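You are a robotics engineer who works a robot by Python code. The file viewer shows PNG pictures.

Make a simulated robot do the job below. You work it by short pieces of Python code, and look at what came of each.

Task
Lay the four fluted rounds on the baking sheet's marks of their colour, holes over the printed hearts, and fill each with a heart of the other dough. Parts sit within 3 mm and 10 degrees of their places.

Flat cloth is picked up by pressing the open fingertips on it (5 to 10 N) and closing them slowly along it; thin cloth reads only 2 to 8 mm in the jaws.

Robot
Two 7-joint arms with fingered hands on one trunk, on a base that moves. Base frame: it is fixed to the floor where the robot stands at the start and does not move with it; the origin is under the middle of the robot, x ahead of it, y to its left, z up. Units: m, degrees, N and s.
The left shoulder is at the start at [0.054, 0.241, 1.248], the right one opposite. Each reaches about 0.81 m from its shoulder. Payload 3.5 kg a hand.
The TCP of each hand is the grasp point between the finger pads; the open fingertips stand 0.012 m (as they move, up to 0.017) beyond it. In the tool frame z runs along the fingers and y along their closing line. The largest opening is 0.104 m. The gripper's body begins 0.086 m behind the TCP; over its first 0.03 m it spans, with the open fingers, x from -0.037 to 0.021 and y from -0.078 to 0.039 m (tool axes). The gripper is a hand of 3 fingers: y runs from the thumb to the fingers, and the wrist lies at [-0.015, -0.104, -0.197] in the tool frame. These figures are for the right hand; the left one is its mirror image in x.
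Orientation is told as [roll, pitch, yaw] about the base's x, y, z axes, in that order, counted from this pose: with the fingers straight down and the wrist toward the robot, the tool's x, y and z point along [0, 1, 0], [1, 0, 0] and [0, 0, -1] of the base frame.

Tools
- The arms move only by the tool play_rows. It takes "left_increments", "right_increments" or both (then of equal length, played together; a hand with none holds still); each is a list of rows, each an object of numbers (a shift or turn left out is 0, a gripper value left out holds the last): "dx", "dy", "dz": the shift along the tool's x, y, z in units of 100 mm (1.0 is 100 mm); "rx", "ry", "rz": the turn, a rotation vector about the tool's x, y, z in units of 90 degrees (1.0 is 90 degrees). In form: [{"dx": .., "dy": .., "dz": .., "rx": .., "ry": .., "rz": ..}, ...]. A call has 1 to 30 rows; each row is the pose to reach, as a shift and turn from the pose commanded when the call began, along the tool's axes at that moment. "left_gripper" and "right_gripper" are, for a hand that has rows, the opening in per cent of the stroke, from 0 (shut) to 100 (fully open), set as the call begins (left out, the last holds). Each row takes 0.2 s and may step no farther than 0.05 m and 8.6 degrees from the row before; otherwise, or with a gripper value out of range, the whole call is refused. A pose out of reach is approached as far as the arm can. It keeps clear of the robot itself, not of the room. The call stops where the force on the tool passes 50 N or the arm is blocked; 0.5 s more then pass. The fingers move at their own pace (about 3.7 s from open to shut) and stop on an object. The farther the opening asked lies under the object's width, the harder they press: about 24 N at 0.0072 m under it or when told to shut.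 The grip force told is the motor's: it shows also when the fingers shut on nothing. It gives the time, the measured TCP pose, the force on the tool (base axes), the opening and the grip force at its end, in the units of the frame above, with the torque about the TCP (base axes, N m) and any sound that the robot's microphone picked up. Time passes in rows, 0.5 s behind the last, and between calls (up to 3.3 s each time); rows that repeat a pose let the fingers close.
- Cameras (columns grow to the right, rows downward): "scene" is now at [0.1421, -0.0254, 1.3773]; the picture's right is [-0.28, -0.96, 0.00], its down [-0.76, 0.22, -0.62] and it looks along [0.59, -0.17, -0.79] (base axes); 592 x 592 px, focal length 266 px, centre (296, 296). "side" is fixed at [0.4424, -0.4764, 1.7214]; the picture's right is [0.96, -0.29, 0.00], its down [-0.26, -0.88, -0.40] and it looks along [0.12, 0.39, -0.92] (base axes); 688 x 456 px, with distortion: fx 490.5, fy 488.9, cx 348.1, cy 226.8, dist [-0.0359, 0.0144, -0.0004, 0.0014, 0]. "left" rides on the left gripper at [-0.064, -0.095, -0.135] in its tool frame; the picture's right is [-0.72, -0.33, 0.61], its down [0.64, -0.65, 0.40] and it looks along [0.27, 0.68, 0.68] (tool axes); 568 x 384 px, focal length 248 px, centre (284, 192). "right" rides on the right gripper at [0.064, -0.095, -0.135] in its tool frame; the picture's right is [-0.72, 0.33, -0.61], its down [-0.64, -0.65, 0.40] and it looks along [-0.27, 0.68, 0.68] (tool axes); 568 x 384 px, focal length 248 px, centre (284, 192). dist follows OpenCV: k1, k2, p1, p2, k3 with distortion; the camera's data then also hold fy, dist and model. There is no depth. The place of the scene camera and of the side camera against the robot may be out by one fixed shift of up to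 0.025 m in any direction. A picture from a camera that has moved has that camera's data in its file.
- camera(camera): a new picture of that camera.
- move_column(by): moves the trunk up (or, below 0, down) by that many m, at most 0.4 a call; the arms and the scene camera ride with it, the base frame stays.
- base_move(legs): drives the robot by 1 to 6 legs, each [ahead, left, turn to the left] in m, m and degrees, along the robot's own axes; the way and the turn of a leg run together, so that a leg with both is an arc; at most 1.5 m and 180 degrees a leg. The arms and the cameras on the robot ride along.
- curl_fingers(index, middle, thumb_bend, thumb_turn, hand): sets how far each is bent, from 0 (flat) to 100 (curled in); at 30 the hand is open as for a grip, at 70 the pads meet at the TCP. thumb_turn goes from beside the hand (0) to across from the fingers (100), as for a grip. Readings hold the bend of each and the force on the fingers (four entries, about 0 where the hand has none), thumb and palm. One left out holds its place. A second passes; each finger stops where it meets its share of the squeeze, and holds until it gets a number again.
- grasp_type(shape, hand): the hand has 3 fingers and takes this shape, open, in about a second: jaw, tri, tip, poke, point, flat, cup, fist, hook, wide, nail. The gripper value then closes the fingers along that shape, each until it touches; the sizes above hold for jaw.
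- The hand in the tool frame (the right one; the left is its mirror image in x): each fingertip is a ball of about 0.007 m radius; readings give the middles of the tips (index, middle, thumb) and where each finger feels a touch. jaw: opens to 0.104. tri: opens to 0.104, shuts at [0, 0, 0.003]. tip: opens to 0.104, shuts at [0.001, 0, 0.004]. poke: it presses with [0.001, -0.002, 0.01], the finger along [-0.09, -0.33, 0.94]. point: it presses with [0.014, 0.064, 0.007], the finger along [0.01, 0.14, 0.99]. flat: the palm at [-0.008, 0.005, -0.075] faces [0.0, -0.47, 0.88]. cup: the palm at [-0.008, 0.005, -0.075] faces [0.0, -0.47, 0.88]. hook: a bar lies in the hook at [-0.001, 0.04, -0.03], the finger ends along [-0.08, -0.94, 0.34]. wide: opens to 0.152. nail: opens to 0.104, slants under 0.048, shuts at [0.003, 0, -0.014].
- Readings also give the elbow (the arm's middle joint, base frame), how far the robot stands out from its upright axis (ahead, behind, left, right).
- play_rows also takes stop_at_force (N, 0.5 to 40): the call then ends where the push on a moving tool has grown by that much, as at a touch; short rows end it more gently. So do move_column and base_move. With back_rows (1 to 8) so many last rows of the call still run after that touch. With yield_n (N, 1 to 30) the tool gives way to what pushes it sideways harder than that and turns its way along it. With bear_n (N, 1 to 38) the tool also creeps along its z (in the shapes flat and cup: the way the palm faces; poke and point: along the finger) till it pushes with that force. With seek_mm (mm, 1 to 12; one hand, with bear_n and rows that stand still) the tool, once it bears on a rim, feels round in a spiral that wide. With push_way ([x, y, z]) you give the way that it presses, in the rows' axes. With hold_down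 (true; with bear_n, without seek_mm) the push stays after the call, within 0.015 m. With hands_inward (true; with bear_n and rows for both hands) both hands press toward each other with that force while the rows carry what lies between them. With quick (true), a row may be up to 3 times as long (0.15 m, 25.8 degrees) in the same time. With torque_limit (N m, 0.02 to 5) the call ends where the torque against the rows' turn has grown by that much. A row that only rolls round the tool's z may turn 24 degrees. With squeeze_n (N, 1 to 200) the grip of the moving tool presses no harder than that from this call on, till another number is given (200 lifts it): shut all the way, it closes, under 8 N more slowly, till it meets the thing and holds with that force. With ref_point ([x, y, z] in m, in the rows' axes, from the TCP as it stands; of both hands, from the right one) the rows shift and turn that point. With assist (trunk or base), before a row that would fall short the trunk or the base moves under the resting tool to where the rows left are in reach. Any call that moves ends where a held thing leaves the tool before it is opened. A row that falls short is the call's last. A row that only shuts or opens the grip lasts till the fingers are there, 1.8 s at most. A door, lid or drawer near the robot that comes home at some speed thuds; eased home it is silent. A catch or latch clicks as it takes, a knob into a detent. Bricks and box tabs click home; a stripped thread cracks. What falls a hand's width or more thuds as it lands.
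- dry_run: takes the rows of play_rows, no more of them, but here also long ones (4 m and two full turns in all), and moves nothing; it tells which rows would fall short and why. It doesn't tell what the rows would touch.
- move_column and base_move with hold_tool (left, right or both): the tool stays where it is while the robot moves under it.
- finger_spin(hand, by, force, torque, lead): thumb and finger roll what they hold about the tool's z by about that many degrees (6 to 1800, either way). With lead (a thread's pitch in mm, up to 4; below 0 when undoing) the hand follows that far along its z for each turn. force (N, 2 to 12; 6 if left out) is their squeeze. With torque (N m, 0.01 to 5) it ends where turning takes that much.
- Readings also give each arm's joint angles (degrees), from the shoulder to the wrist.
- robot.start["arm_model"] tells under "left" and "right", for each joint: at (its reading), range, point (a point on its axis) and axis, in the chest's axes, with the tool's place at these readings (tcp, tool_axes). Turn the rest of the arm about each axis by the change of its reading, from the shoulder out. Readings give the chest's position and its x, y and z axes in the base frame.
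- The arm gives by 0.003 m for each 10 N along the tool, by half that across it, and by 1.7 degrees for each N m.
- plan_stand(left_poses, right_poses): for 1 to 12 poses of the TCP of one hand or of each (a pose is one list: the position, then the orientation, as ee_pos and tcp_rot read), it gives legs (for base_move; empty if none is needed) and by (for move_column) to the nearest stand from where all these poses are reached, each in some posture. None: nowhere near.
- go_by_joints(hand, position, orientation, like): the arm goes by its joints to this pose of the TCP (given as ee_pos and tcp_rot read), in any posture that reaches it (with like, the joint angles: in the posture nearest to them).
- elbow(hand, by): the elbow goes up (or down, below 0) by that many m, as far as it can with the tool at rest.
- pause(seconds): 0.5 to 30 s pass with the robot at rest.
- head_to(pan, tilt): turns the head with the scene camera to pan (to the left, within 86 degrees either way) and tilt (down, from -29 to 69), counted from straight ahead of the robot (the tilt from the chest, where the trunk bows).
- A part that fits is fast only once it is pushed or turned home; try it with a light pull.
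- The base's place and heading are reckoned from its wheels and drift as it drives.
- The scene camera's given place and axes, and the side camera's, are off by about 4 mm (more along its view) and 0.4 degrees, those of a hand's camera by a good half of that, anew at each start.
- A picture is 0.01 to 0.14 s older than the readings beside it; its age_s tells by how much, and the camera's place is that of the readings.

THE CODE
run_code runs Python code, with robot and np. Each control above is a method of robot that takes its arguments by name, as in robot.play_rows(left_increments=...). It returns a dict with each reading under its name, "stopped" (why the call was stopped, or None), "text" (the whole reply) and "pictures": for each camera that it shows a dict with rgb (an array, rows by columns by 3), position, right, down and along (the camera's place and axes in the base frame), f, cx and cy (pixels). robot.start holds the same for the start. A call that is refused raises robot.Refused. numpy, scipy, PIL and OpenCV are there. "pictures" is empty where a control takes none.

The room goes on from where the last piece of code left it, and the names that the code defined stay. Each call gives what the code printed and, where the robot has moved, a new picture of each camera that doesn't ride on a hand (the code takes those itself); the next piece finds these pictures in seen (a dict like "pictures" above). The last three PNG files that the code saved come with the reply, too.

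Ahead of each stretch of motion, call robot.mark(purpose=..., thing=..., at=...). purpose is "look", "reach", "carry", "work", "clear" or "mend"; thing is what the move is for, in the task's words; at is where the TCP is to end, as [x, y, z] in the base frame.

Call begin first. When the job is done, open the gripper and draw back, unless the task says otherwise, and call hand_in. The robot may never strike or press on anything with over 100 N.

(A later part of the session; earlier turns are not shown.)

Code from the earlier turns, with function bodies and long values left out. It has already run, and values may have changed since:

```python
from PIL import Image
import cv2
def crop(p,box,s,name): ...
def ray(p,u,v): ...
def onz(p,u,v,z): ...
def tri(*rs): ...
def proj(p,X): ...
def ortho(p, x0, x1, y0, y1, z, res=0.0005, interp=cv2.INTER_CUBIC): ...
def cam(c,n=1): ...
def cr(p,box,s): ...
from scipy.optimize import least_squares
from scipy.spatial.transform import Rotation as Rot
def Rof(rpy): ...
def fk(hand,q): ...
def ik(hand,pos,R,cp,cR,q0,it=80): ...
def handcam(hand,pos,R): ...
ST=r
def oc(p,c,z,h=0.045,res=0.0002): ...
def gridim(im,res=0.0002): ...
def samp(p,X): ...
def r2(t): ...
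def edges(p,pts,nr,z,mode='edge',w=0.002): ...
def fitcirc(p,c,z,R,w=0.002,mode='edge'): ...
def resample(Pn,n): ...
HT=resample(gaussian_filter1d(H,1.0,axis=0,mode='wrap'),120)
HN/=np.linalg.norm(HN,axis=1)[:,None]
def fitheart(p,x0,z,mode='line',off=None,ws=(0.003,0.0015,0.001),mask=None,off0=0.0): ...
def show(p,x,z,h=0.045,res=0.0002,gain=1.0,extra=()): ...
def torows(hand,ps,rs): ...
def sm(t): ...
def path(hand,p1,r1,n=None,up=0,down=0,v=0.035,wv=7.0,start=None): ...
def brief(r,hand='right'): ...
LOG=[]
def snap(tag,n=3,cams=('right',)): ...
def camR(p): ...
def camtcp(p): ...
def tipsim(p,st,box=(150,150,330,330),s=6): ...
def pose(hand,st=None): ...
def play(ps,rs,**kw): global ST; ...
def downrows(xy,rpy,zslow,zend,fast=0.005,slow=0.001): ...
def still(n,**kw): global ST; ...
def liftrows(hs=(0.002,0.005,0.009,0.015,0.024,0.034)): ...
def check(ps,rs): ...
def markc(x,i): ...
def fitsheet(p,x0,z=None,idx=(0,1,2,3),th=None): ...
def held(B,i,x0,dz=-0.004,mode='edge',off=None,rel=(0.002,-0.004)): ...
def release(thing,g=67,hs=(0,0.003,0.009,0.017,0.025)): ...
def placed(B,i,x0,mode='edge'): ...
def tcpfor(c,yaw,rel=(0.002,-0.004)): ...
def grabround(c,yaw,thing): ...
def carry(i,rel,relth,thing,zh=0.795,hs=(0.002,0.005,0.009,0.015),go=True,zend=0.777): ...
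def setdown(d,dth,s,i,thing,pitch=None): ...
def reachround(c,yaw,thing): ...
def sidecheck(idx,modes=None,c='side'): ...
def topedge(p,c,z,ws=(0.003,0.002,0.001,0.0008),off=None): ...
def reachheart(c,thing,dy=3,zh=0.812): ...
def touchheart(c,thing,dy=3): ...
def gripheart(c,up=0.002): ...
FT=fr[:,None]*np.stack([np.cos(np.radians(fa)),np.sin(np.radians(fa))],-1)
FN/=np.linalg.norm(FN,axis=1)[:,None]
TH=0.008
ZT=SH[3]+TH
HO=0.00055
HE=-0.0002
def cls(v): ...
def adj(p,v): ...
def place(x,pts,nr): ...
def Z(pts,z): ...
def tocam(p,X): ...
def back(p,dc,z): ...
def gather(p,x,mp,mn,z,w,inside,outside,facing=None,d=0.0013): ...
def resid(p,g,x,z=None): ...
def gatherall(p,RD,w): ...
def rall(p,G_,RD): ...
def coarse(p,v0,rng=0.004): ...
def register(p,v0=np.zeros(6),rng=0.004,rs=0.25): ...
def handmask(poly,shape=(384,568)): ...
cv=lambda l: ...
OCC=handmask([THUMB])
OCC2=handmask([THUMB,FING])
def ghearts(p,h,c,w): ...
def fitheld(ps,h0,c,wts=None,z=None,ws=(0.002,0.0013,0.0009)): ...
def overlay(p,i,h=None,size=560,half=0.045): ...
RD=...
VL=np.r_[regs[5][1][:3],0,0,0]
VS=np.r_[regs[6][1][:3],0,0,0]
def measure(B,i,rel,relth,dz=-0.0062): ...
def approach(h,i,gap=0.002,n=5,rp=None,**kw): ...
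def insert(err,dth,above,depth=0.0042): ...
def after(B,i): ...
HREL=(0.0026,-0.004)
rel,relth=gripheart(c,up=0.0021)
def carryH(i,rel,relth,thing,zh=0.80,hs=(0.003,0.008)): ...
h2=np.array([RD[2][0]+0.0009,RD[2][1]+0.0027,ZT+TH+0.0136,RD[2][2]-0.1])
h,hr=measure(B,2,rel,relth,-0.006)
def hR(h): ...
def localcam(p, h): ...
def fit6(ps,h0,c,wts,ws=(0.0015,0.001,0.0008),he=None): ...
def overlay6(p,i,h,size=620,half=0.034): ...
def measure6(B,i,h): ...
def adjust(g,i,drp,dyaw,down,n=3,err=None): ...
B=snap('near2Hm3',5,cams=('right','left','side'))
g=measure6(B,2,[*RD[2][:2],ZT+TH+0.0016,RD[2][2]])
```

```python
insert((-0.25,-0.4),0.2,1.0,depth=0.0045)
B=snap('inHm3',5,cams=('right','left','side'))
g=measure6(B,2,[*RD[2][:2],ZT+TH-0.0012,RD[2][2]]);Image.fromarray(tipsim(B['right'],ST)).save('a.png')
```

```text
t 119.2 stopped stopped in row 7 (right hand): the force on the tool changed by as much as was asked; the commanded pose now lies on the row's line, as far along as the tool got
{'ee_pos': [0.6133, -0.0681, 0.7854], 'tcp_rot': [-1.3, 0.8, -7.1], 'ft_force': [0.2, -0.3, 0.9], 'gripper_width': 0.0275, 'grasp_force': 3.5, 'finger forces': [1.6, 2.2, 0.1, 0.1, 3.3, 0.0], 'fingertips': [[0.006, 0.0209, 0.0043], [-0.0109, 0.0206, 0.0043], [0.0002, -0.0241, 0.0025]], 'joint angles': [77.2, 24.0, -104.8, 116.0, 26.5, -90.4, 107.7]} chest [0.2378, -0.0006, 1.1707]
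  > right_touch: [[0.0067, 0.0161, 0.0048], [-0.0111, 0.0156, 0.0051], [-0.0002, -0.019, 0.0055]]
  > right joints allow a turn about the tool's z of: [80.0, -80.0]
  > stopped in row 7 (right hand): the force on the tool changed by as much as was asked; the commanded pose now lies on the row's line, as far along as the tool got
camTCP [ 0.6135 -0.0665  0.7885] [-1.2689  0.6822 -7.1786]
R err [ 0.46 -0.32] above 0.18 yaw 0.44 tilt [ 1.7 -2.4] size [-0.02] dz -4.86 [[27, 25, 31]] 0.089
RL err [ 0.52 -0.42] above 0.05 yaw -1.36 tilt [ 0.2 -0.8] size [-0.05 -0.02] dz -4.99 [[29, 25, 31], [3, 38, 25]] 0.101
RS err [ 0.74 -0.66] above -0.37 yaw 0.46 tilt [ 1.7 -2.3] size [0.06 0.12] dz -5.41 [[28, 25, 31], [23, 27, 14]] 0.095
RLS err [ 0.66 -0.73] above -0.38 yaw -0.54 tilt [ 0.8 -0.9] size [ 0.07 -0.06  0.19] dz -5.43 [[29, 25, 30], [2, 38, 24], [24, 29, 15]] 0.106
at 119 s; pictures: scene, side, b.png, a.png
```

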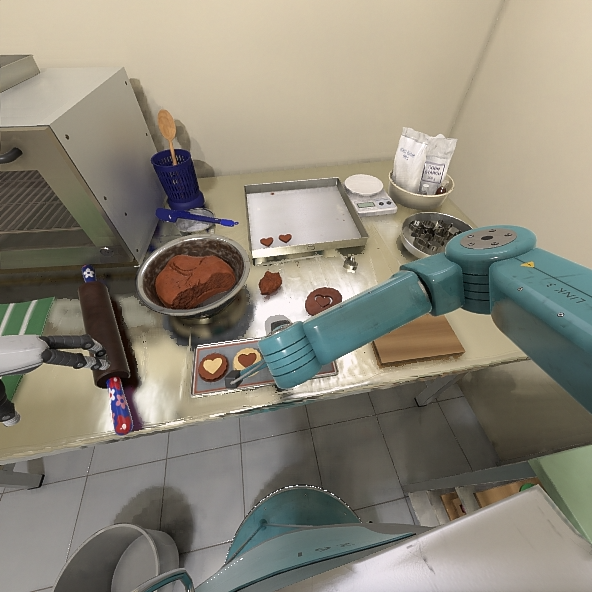

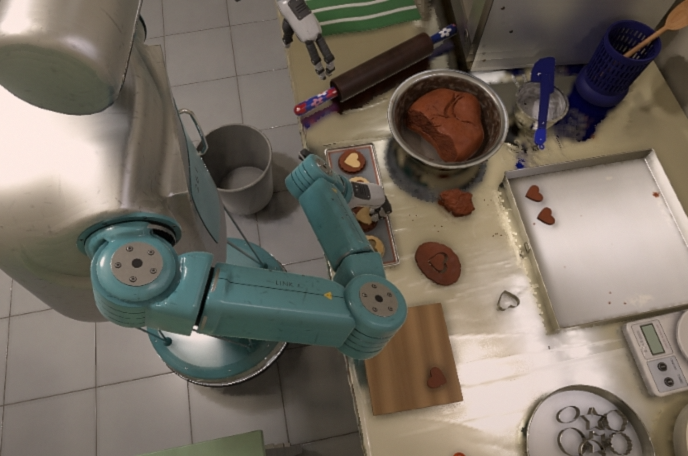

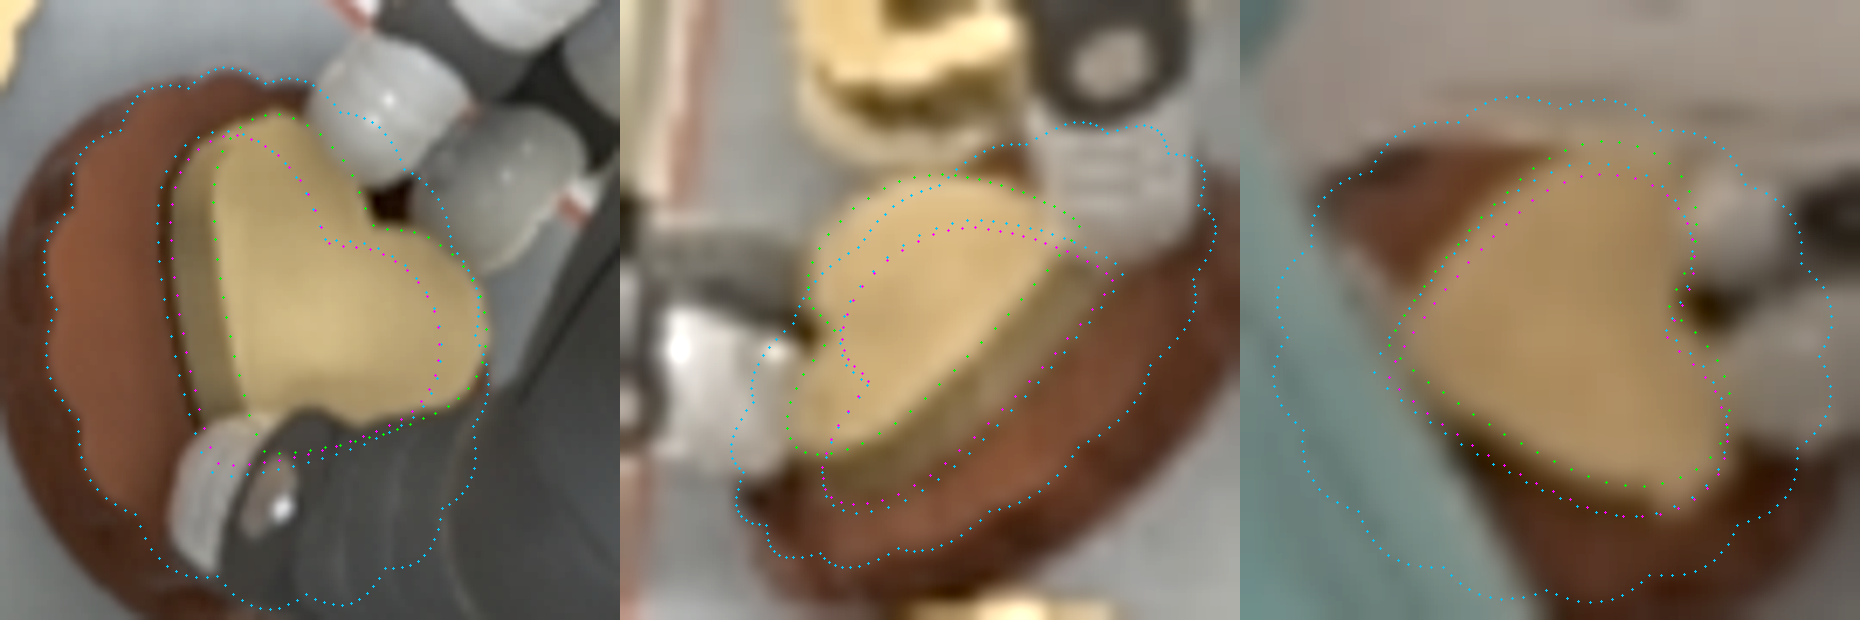

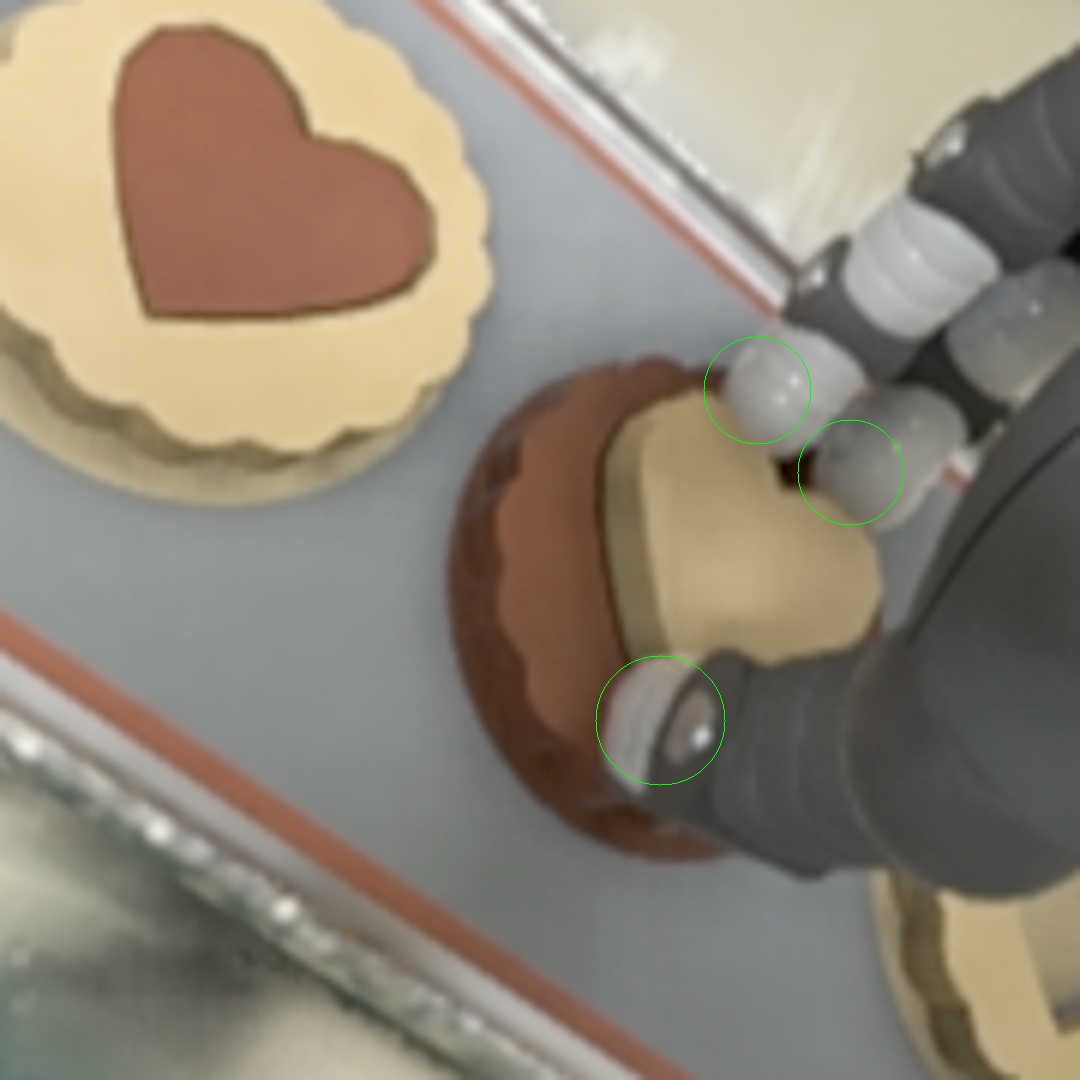

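```python
t,rr=pose('right')
robot.mark(purpose='mend',thing='light heart',at=[t[0]-0.0006,t[1]+0.0007,0.786])
play([t+[0,0,0.0007],t+[-0.0005,0.0007,0.0007]],[rr,rr])
B=snap('near3Hm3',5,cams=('right','left','side'))
g=measure6(B,2,[*RD[2][:2],ZT+TH+0.0005,RD[2][2]])
```

```text
t 119.7 stopped None
{'ee_pos': [0.6112, -0.0691, 0.7877], 'tcp_rot': [-1.2, 0.9, -7.1], 'ft_force': [0.2, 0.8, -0.2], 'gripper_width': 0.0275, 'grasp_force': 3.3, 'finger forces': [1.6, 2.2, 0.1, 0.0, 3.4, 0.1], 'fingertips': [[0.006, 0.0209, 0.0043], [-0.0109, 0.0206, 0.0043], [0.0002, -0.0241, 0.0025]], 'joint angles': [77.2, 24.0, -104.7, 116.2, 26.6, -90.5, 107.7]} chest [0.2379, -0.0006, 1.1707]
  > right_touch: [[0.0078, 0.015, 0.0039], [-0.0107, 0.0162, 0.0054], [0.0004, -0.0188, 0.0068]]
  > right joints allow a turn about the tool's z of: [80.0, -80.0]
camTCP [ 0.6127 -0.0684  0.7883] [-1.222   0.7253 -7.1697]
R err [-0.44  0.28] above 2.09 yaw 1.09 tilt [ 2.6 -2.4] size [-0.03] dz -3.87 [[26, 25, 31]] 0.096
RL err [ 0.4  -0.56] above 0.67 yaw 0.3 tilt [ 1.3 -1.6] size [0.03 0.02] dz -5.28 [[27, 25, 30], [1, 39, 8]] 0.119
RS err [ 0.5  -0.69] above 0.44 yaw 0.43 tilt [ 2.1 -1.7] size [0.16 0.02] dz -5.52 [[27, 25, 31], [24, 26, 6]] 0.099
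RLS err [ 0.45 -0.78] above 0.41 yaw 0.23 tilt [ 1.5 -1.3] size [0.14 0.01 0.04] dz -5.55 [[28, 25, 30], [2, 39, 8], [25, 29, 5]] 0.103
at 120 s; pictures: scene, side, b.png
```

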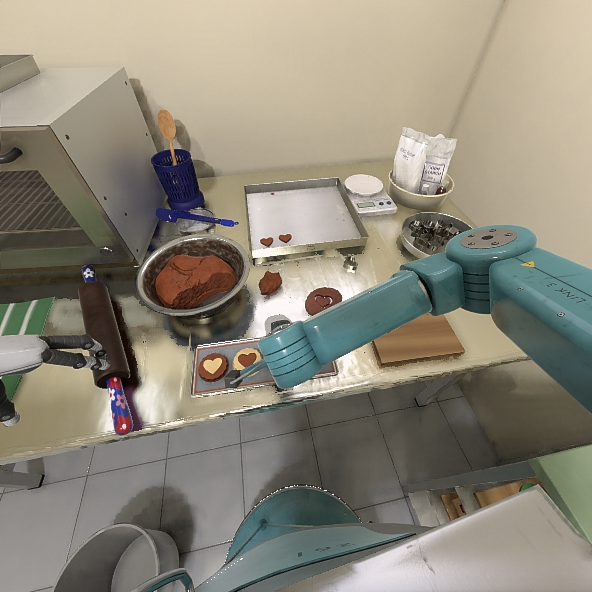

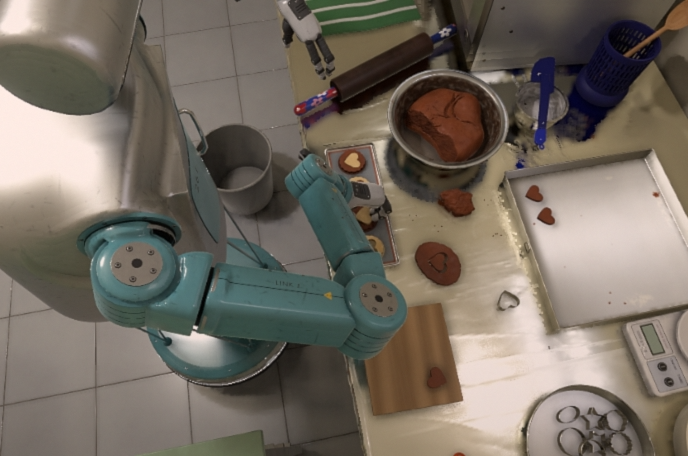

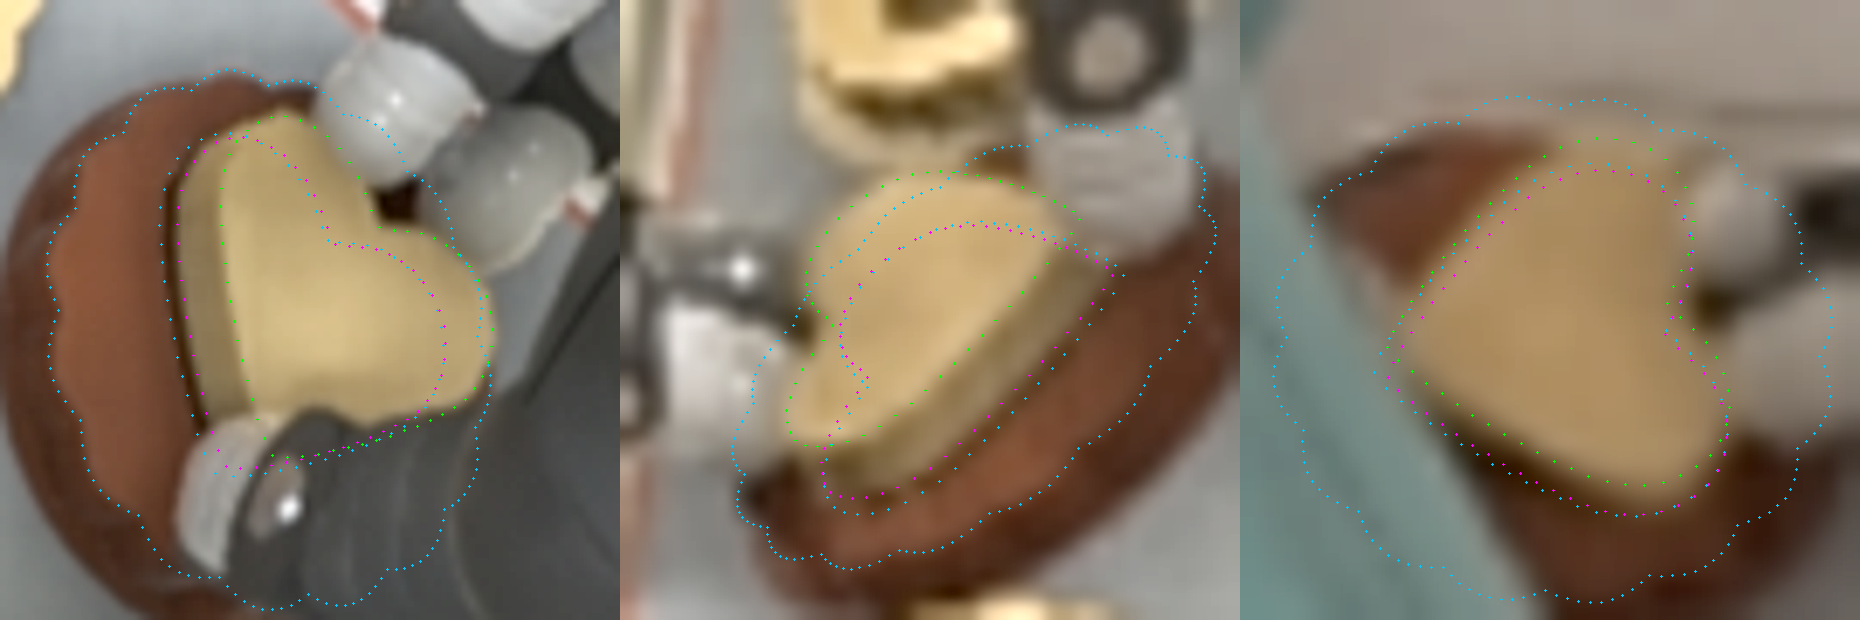

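```python
t,rr=pose('right')
play([t+[-0.0004,0.0008,0.0001]]*2,[rr,rr])
B=snap('near4Hm3',5,cams=('right','left','side'))
g=measure6(B,2,[*RD[2][:2],ZT+TH+0.0005,RD[2][2]])
```

```text
t 120.2 stopped None
{'ee_pos': [0.6119, -0.0666, 0.7878], 'tcp_rot': [-1.1, 0.8, -7.2], 'ft_force': [0.1, -0.4, 0.0], 'gripper_width': 0.0275, 'grasp_force': 2.9, 'finger forces': [1.7, 2.2, 0.0, 0.0, 3.4, 0.0], 'fingertips': [[0.006, 0.0209, 0.0043], [-0.0109, 0.0206, 0.0043], [0.0002, -0.0241, 0.0025]], 'joint angles': [77.2, 23.8, -104.7, 116.2, 26.6, -90.8, 107.8]} chest [0.2379, -0.0006, 1.1707]
  > right_touch: [[0.0071, 0.0146, 0.0043], [-0.0108, 0.0153, 0.0045], [-0.0009, -0.0183, 0.0066]]
  > right joints allow a turn about the tool's z of: [80.0, -80.0]
camTCP [ 0.6132 -0.0668  0.7885] [-1.158   0.7513 -7.1   ]
R err [-0.02  0.72] above 1.15 yaw 0.45 tilt [ 2.  -2.8] size [0.01] dz -5.3 [[27, 25, 31]] 0.1
RL err [-0.09  0.8 ] above 1.3 yaw -0.32 tilt [ 1.2 -2. ] size [-0.04  0.02] dz -5.15 [[29, 24, 31], [3, 36, 8]] 0.09
RS err [-0.02  0.53] above 0.87 yaw 0.09 tilt [ 1.8 -2.3] size [0.05 0.16] dz -5.57 [[28, 25, 31], [22, 24, 4]] 0.106
RLS err [-0.03  0.52] above 0.91 yaw -0.21 tilt [ 1.5 -1.8] size [ 0.07 -0.03  0.19] dz -5.53 [[27, 25, 30], [1, 35, 8], [23, 30, 4]] 0.088
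at 120 s; pictures: scene, side, b.png
```

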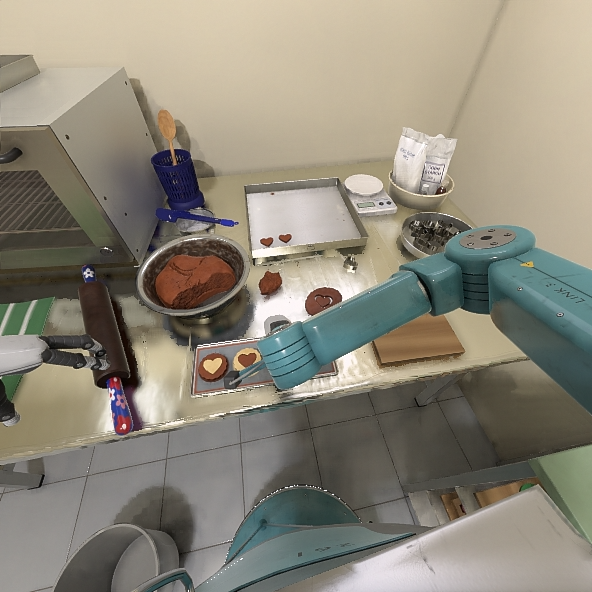

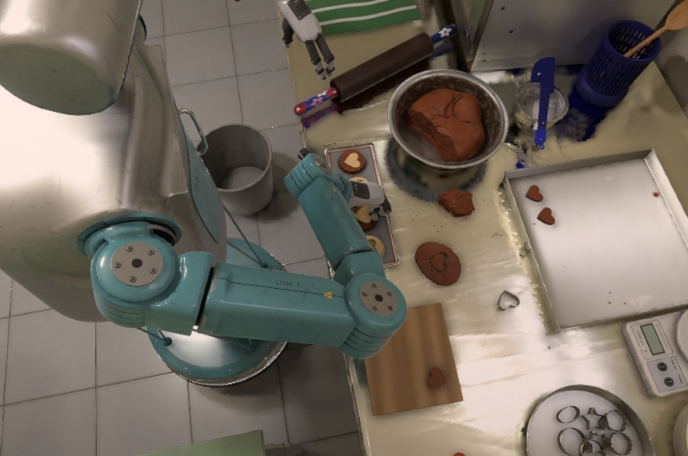

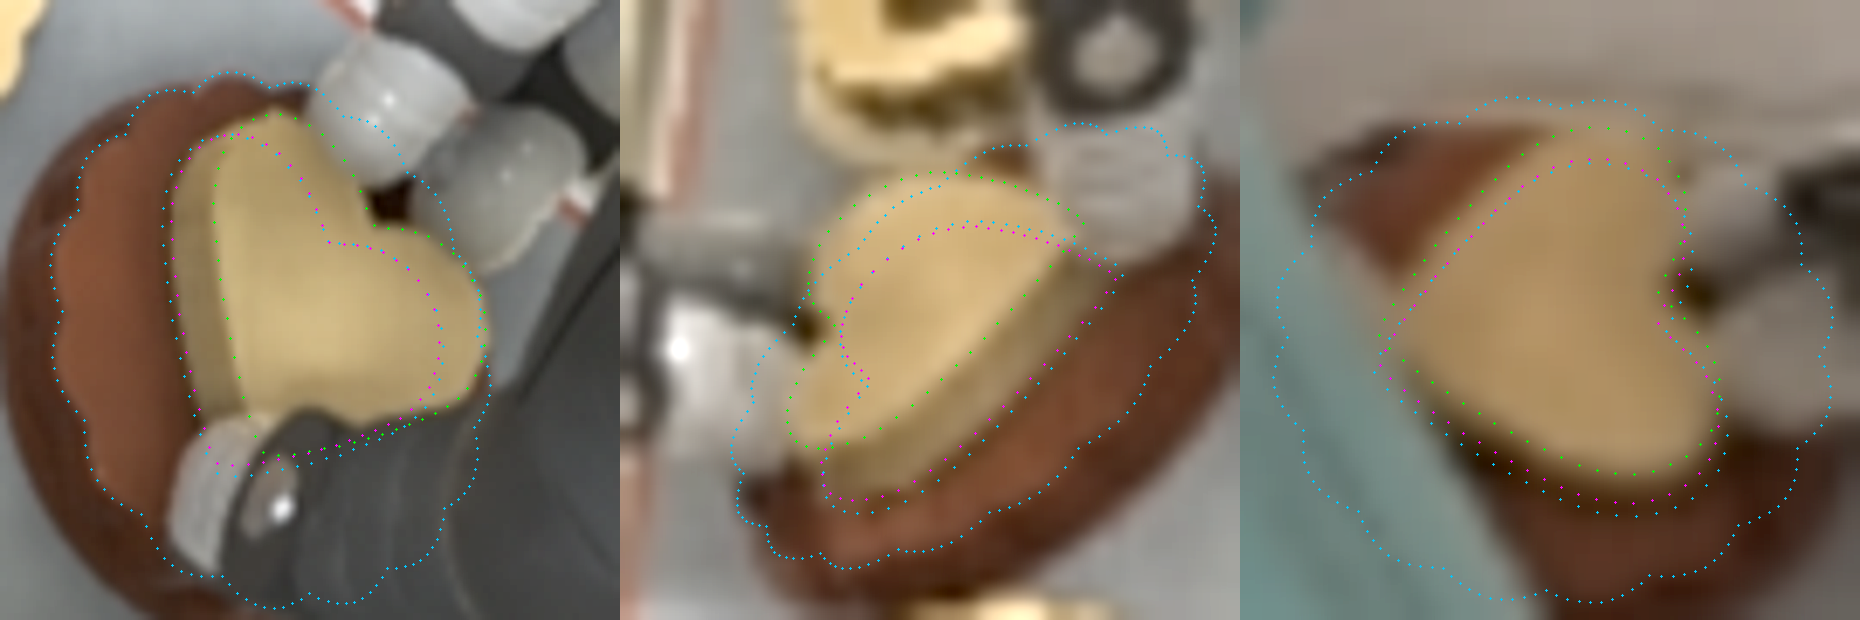

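```python
t,rr=pose('right');robot.mark(purpose='carry',thing='light heart',at=[t[0],t[1]-0.0004,0.786])
insert((0.05,0.45),0.0,1.0,depth=0.0045)
B=snap('in2Hm3',5,cams=('right','left','side'))
g=measure6(B,2,[*RD[2][:2],ZT+TH-0.0012,RD[2][2]]);Image.fromarray(tipsim(B['right'],ST)).save('a.png')
```

```text
t 122.1 stopped stopped in row 7 (right hand): the force on the tool changed by as much as was asked; the commanded pose now lies on the row's line, as far along as the tool got
{'ee_pos': [0.6121, -0.068, 0.7856], 'tcp_rot': [-1.1, 0.7, -7.1], 'ft_force': [-0.7, 0.0, 0.9], 'gripper_width': 0.0273, 'grasp_force': 3.9, 'finger forces': [2.2, 2.3, 0.1, 0.1, 3.4, 0.1], 'fingertips': [[0.006, 0.0209, 0.0043], [-0.0109, 0.0206, 0.0043], [-0.0006, -0.0251, 0.0031]], 'joint angles': [76.9, 23.9, -104.7, 116.2, 26.3, -90.7, 107.8]} chest [0.2378, -0.0006, 1.1707]
  > right_touch: [[0.0073, 0.0172, 0.0073], [-0.0106, 0.0167, 0.005], [0.0003, -0.0189, 0.006]]
  > right joints allow a turn about the tool's z of: [80.0, -80.0]
  > stopped in row 7 (right hand): the force on the tool changed by as much as was asked; the commanded pose now lies on the row's line, as far along as the tool got
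camTCP [ 0.6121 -0.0678  0.7861] [-1.2024  0.7474 -7.0111]
R err [-0.16 -0.39] above -0.79 yaw -0.28 tilt [ 1.  -2.2] size [-0.02] dz -5.74 [[26, 26, 31]] 0.111
RL err [-0.56 -0.  ] above -0.01 yaw -0.13 tilt [ 0.6 -2.3] size [-0.13  0.01] dz -4.97 [[25, 25, 31], [12, 35, 32]] 0.121
RS err [-0.52 -0.19] above -0.46 yaw -1.01 tilt [ 0.9 -1.5] size [-0.03  0.13] dz -5.41 [[27, 25, 31], [21, 26, 4]] 0.113
RLS err [-0.56 -0.22] above -0.37 yaw -0.67 tilt [ 0.8 -1.6] size [-0.02  0.    0.12] dz -5.32 [[26, 25, 31], [12, 35, 29], [21, 25, 4]] 0.122
at 122 s; pictures: scene, side, b.png, a.png
```

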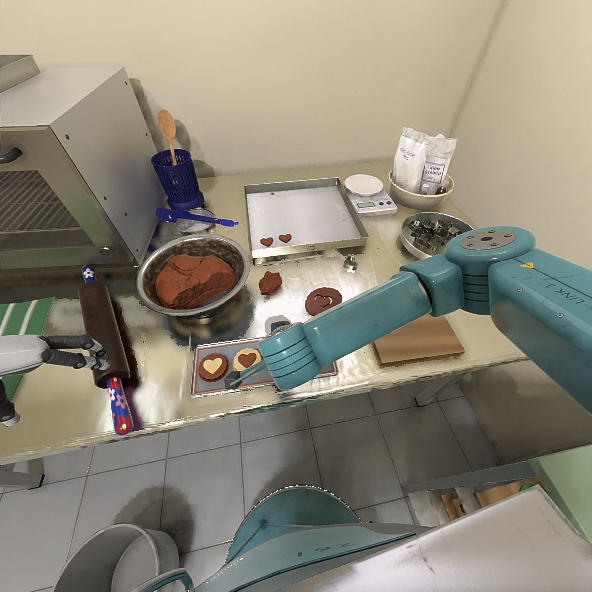

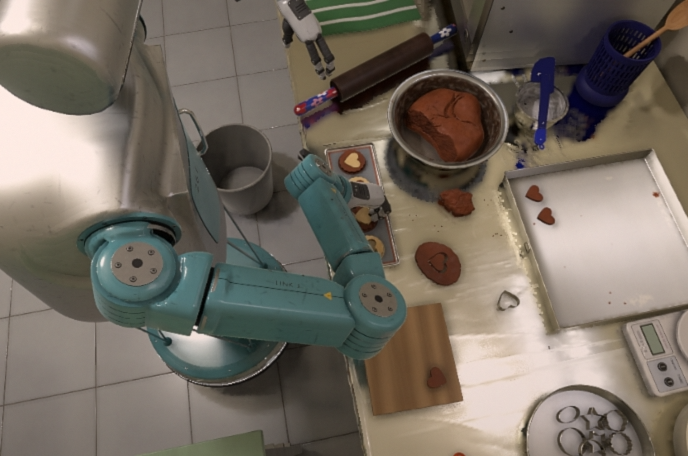

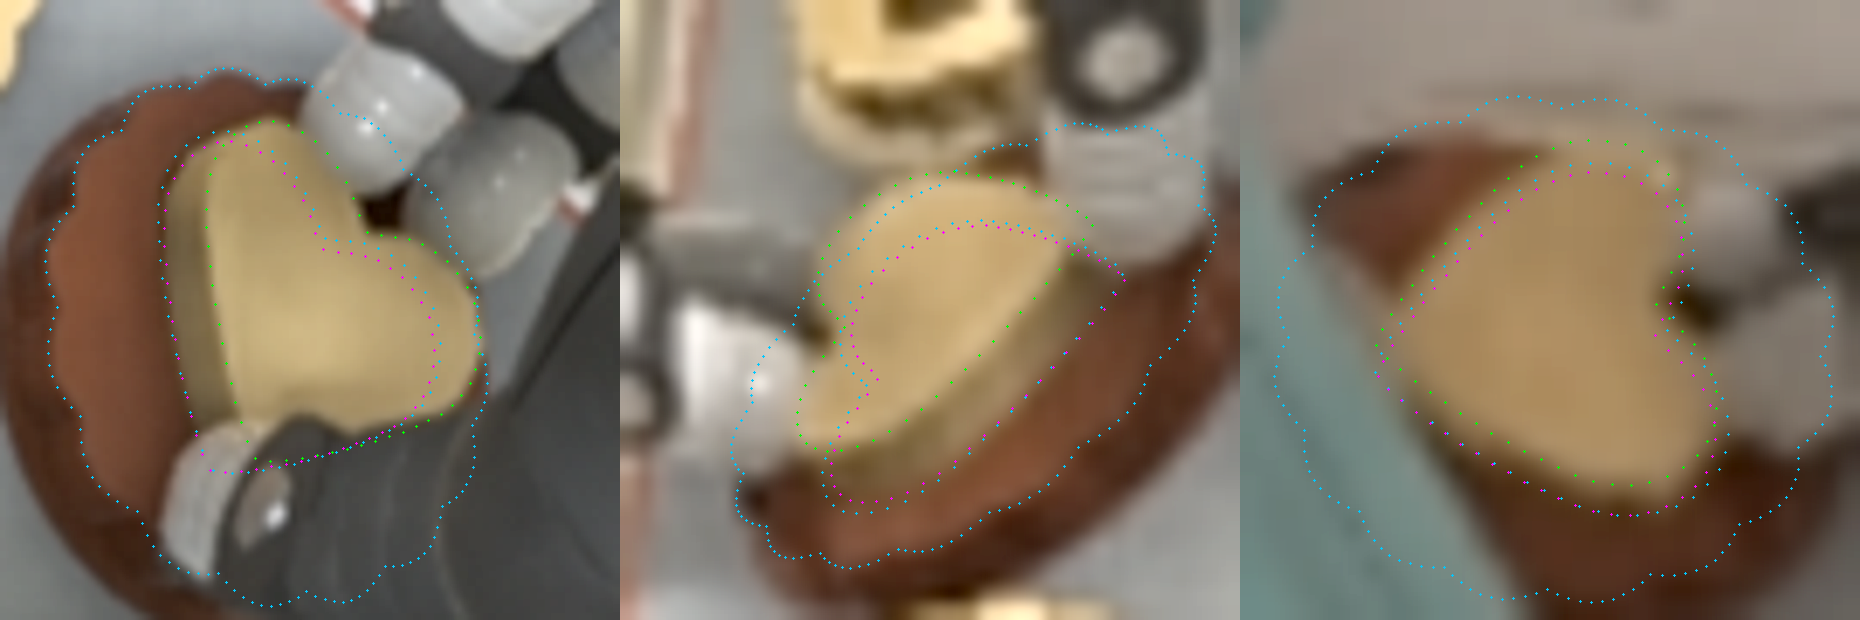

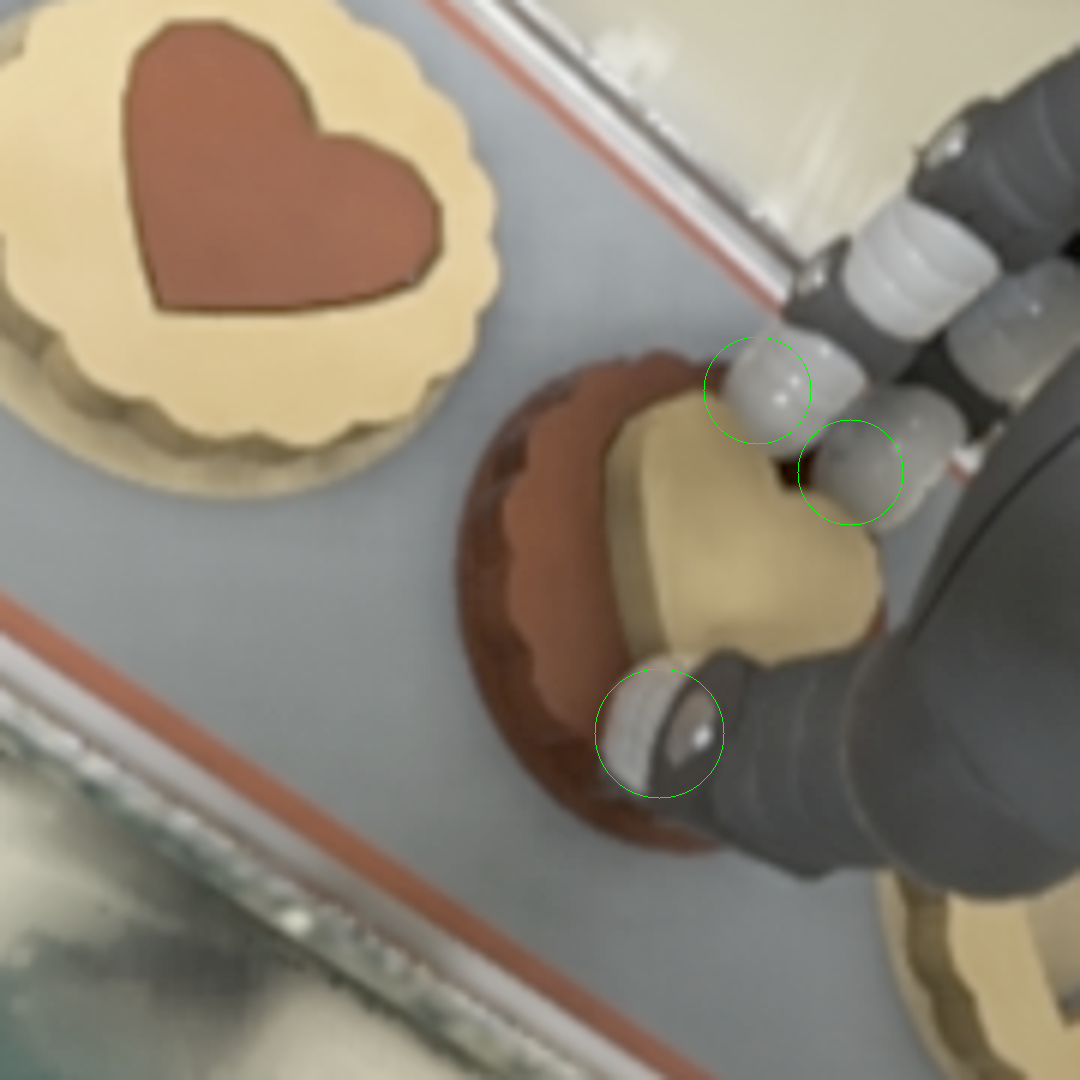

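```python
release('light heart',g=35,hs=(0.0005,0.0008,0.0012,0.004,0.01,0.018,0.025))
B=snap('relHm3',5,cams=('right','left','side'));Image.fromarray(tipsim(B['right'],ST)).save('a.png');crop(B['left'],(285,40,395,150),8,'b.png')
after(B,2)
cD2=(0.6438,-0.427,142.3)
xy=tcpfor(cD2,142.8,HREL);ps,rs=path('right',[*xy,0.812],[0,-1.0,142.8],up=0.045,down=0.035,wv=7.5);print(len(ps))
print(robot.dry_run(right_increments=torows('right',ps+[np.r_[xy,0.789]],rs+[rs[-1]]))['text'])
```

```text
t 124.7 stopped None
{'ee_pos': [0.6112, -0.0671, 0.8104], 'tcp_rot': [-1.2, 0.8, -7.2], 'ft_force': [-0.7, -0.3, 0.5], 'gripper_width': 0.0344, 'grasp_force': 0.1, 'finger forces': [0.0, 0.0, 0.0, 0.0, 0.0, 0.0], 'fingertips': [[0.0061, 0.0257, 0.0043], [-0.0107, 0.0246, 0.0054], [0.0006, -0.027, 0.0041]], 'joint angles': [78.8, 24.5, -102.2, 119.1, 29.1, -93.4, 106.8]} chest [0.2379, -0.0006, 1.1707]
  > right joints allow a turn about the tool's z of: [80.0, -80.0]
camTCP [ 0.6126 -0.0662  0.8129] [-1.1577  0.7088 -7.1464]
round 2 [0.3  1.15] -0.51
24
every row is in reach
right fingertips at the last pose, as now bent (base frame): [[0.617, -0.422, 0.784], [0.628, -0.409, 0.783], [0.663, -0.449, 0.783]]
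at 125 s; pictures: scene, side, a.png, b.png
```

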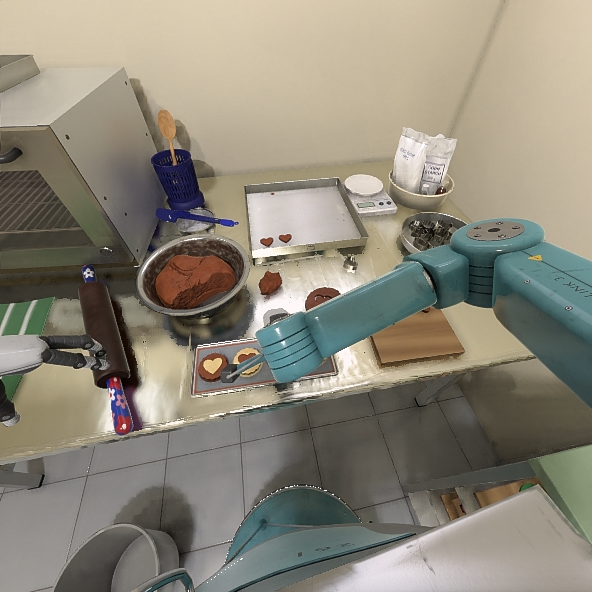

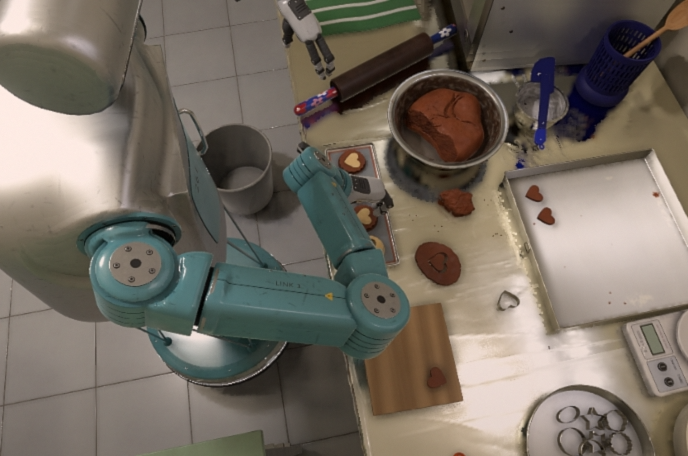

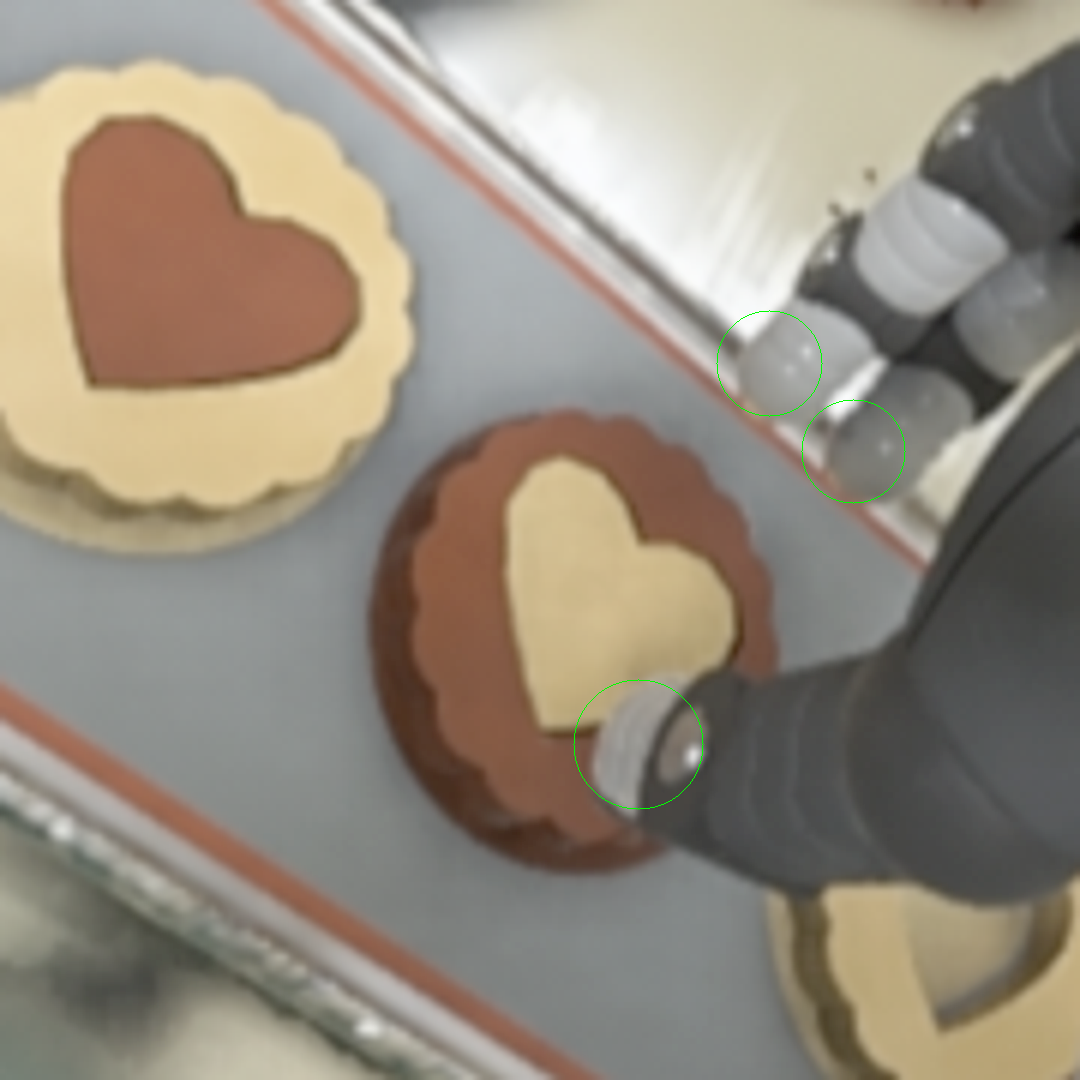

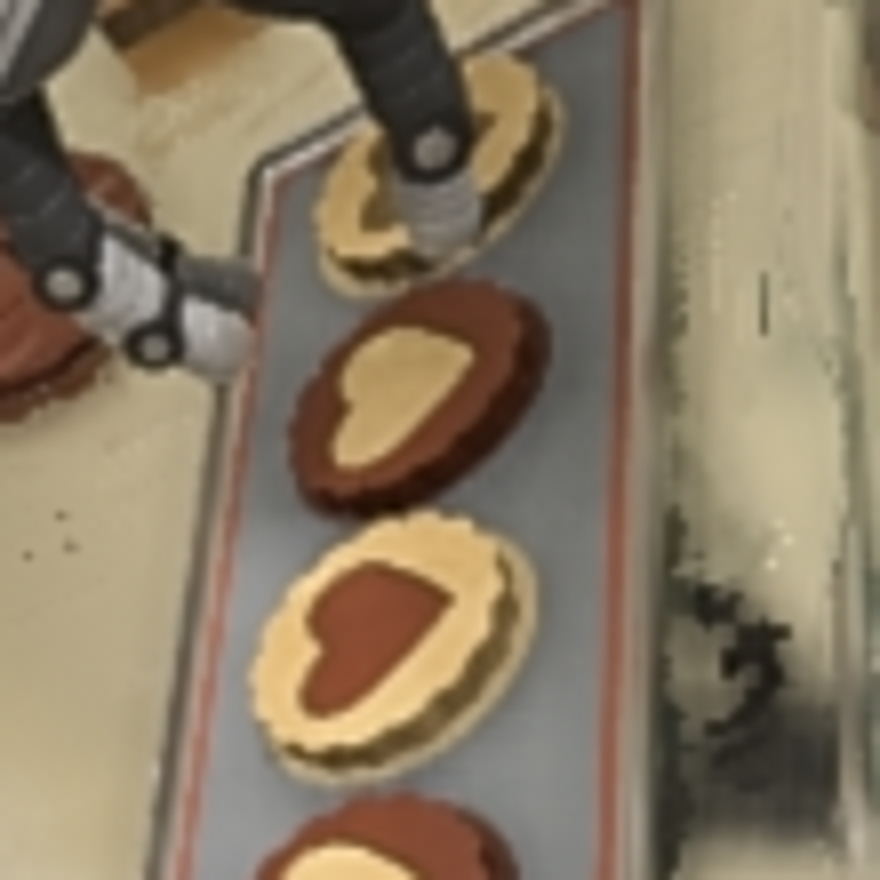

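```python
c=reachheart(cD2,'dark heart',dy=0.5);print(ST['right_elbow'])
```

```text
24 [ 0.6435 -0.4318]
t 130.0 stopped None
{'ee_pos': [0.6409, -0.4327, 0.8119], 'tcp_rot': [0.0, -1.2, 142.5], 'ft_force': [0.0, 0.1, -1.6], 'gripper_width': 0.0455, 'grasp_force': 0.1, 'finger forces': [0.0, 0.0, 0.0, 0.1, 0.0, 0.0], 'fingertips': [[0.0054, 0.0318, 0.0041], [-0.0108, 0.0324, 0.0034], [0.0007, -0.0318, 0.0036]], 'joint angles': [87.1, 45.5, -107.3, 42.3, 123.7, -99.5, -149.9]} chest [0.2377, -0.0007, 1.1709]
  > right joints allow a turn about the tool's z of: [110.0, -30.0]
camTCP [ 0.641  -0.4315  0.8125] [  0.1099  -1.2338 142.6095]
(array([  0.6419,  -0.4261, 141.482 ,  -0.0004]), 102, 0.13475749681661936)
[0.4793, -0.4385, 1.113]
at 130 s; pictures: scene, side, a.png, c.png
```

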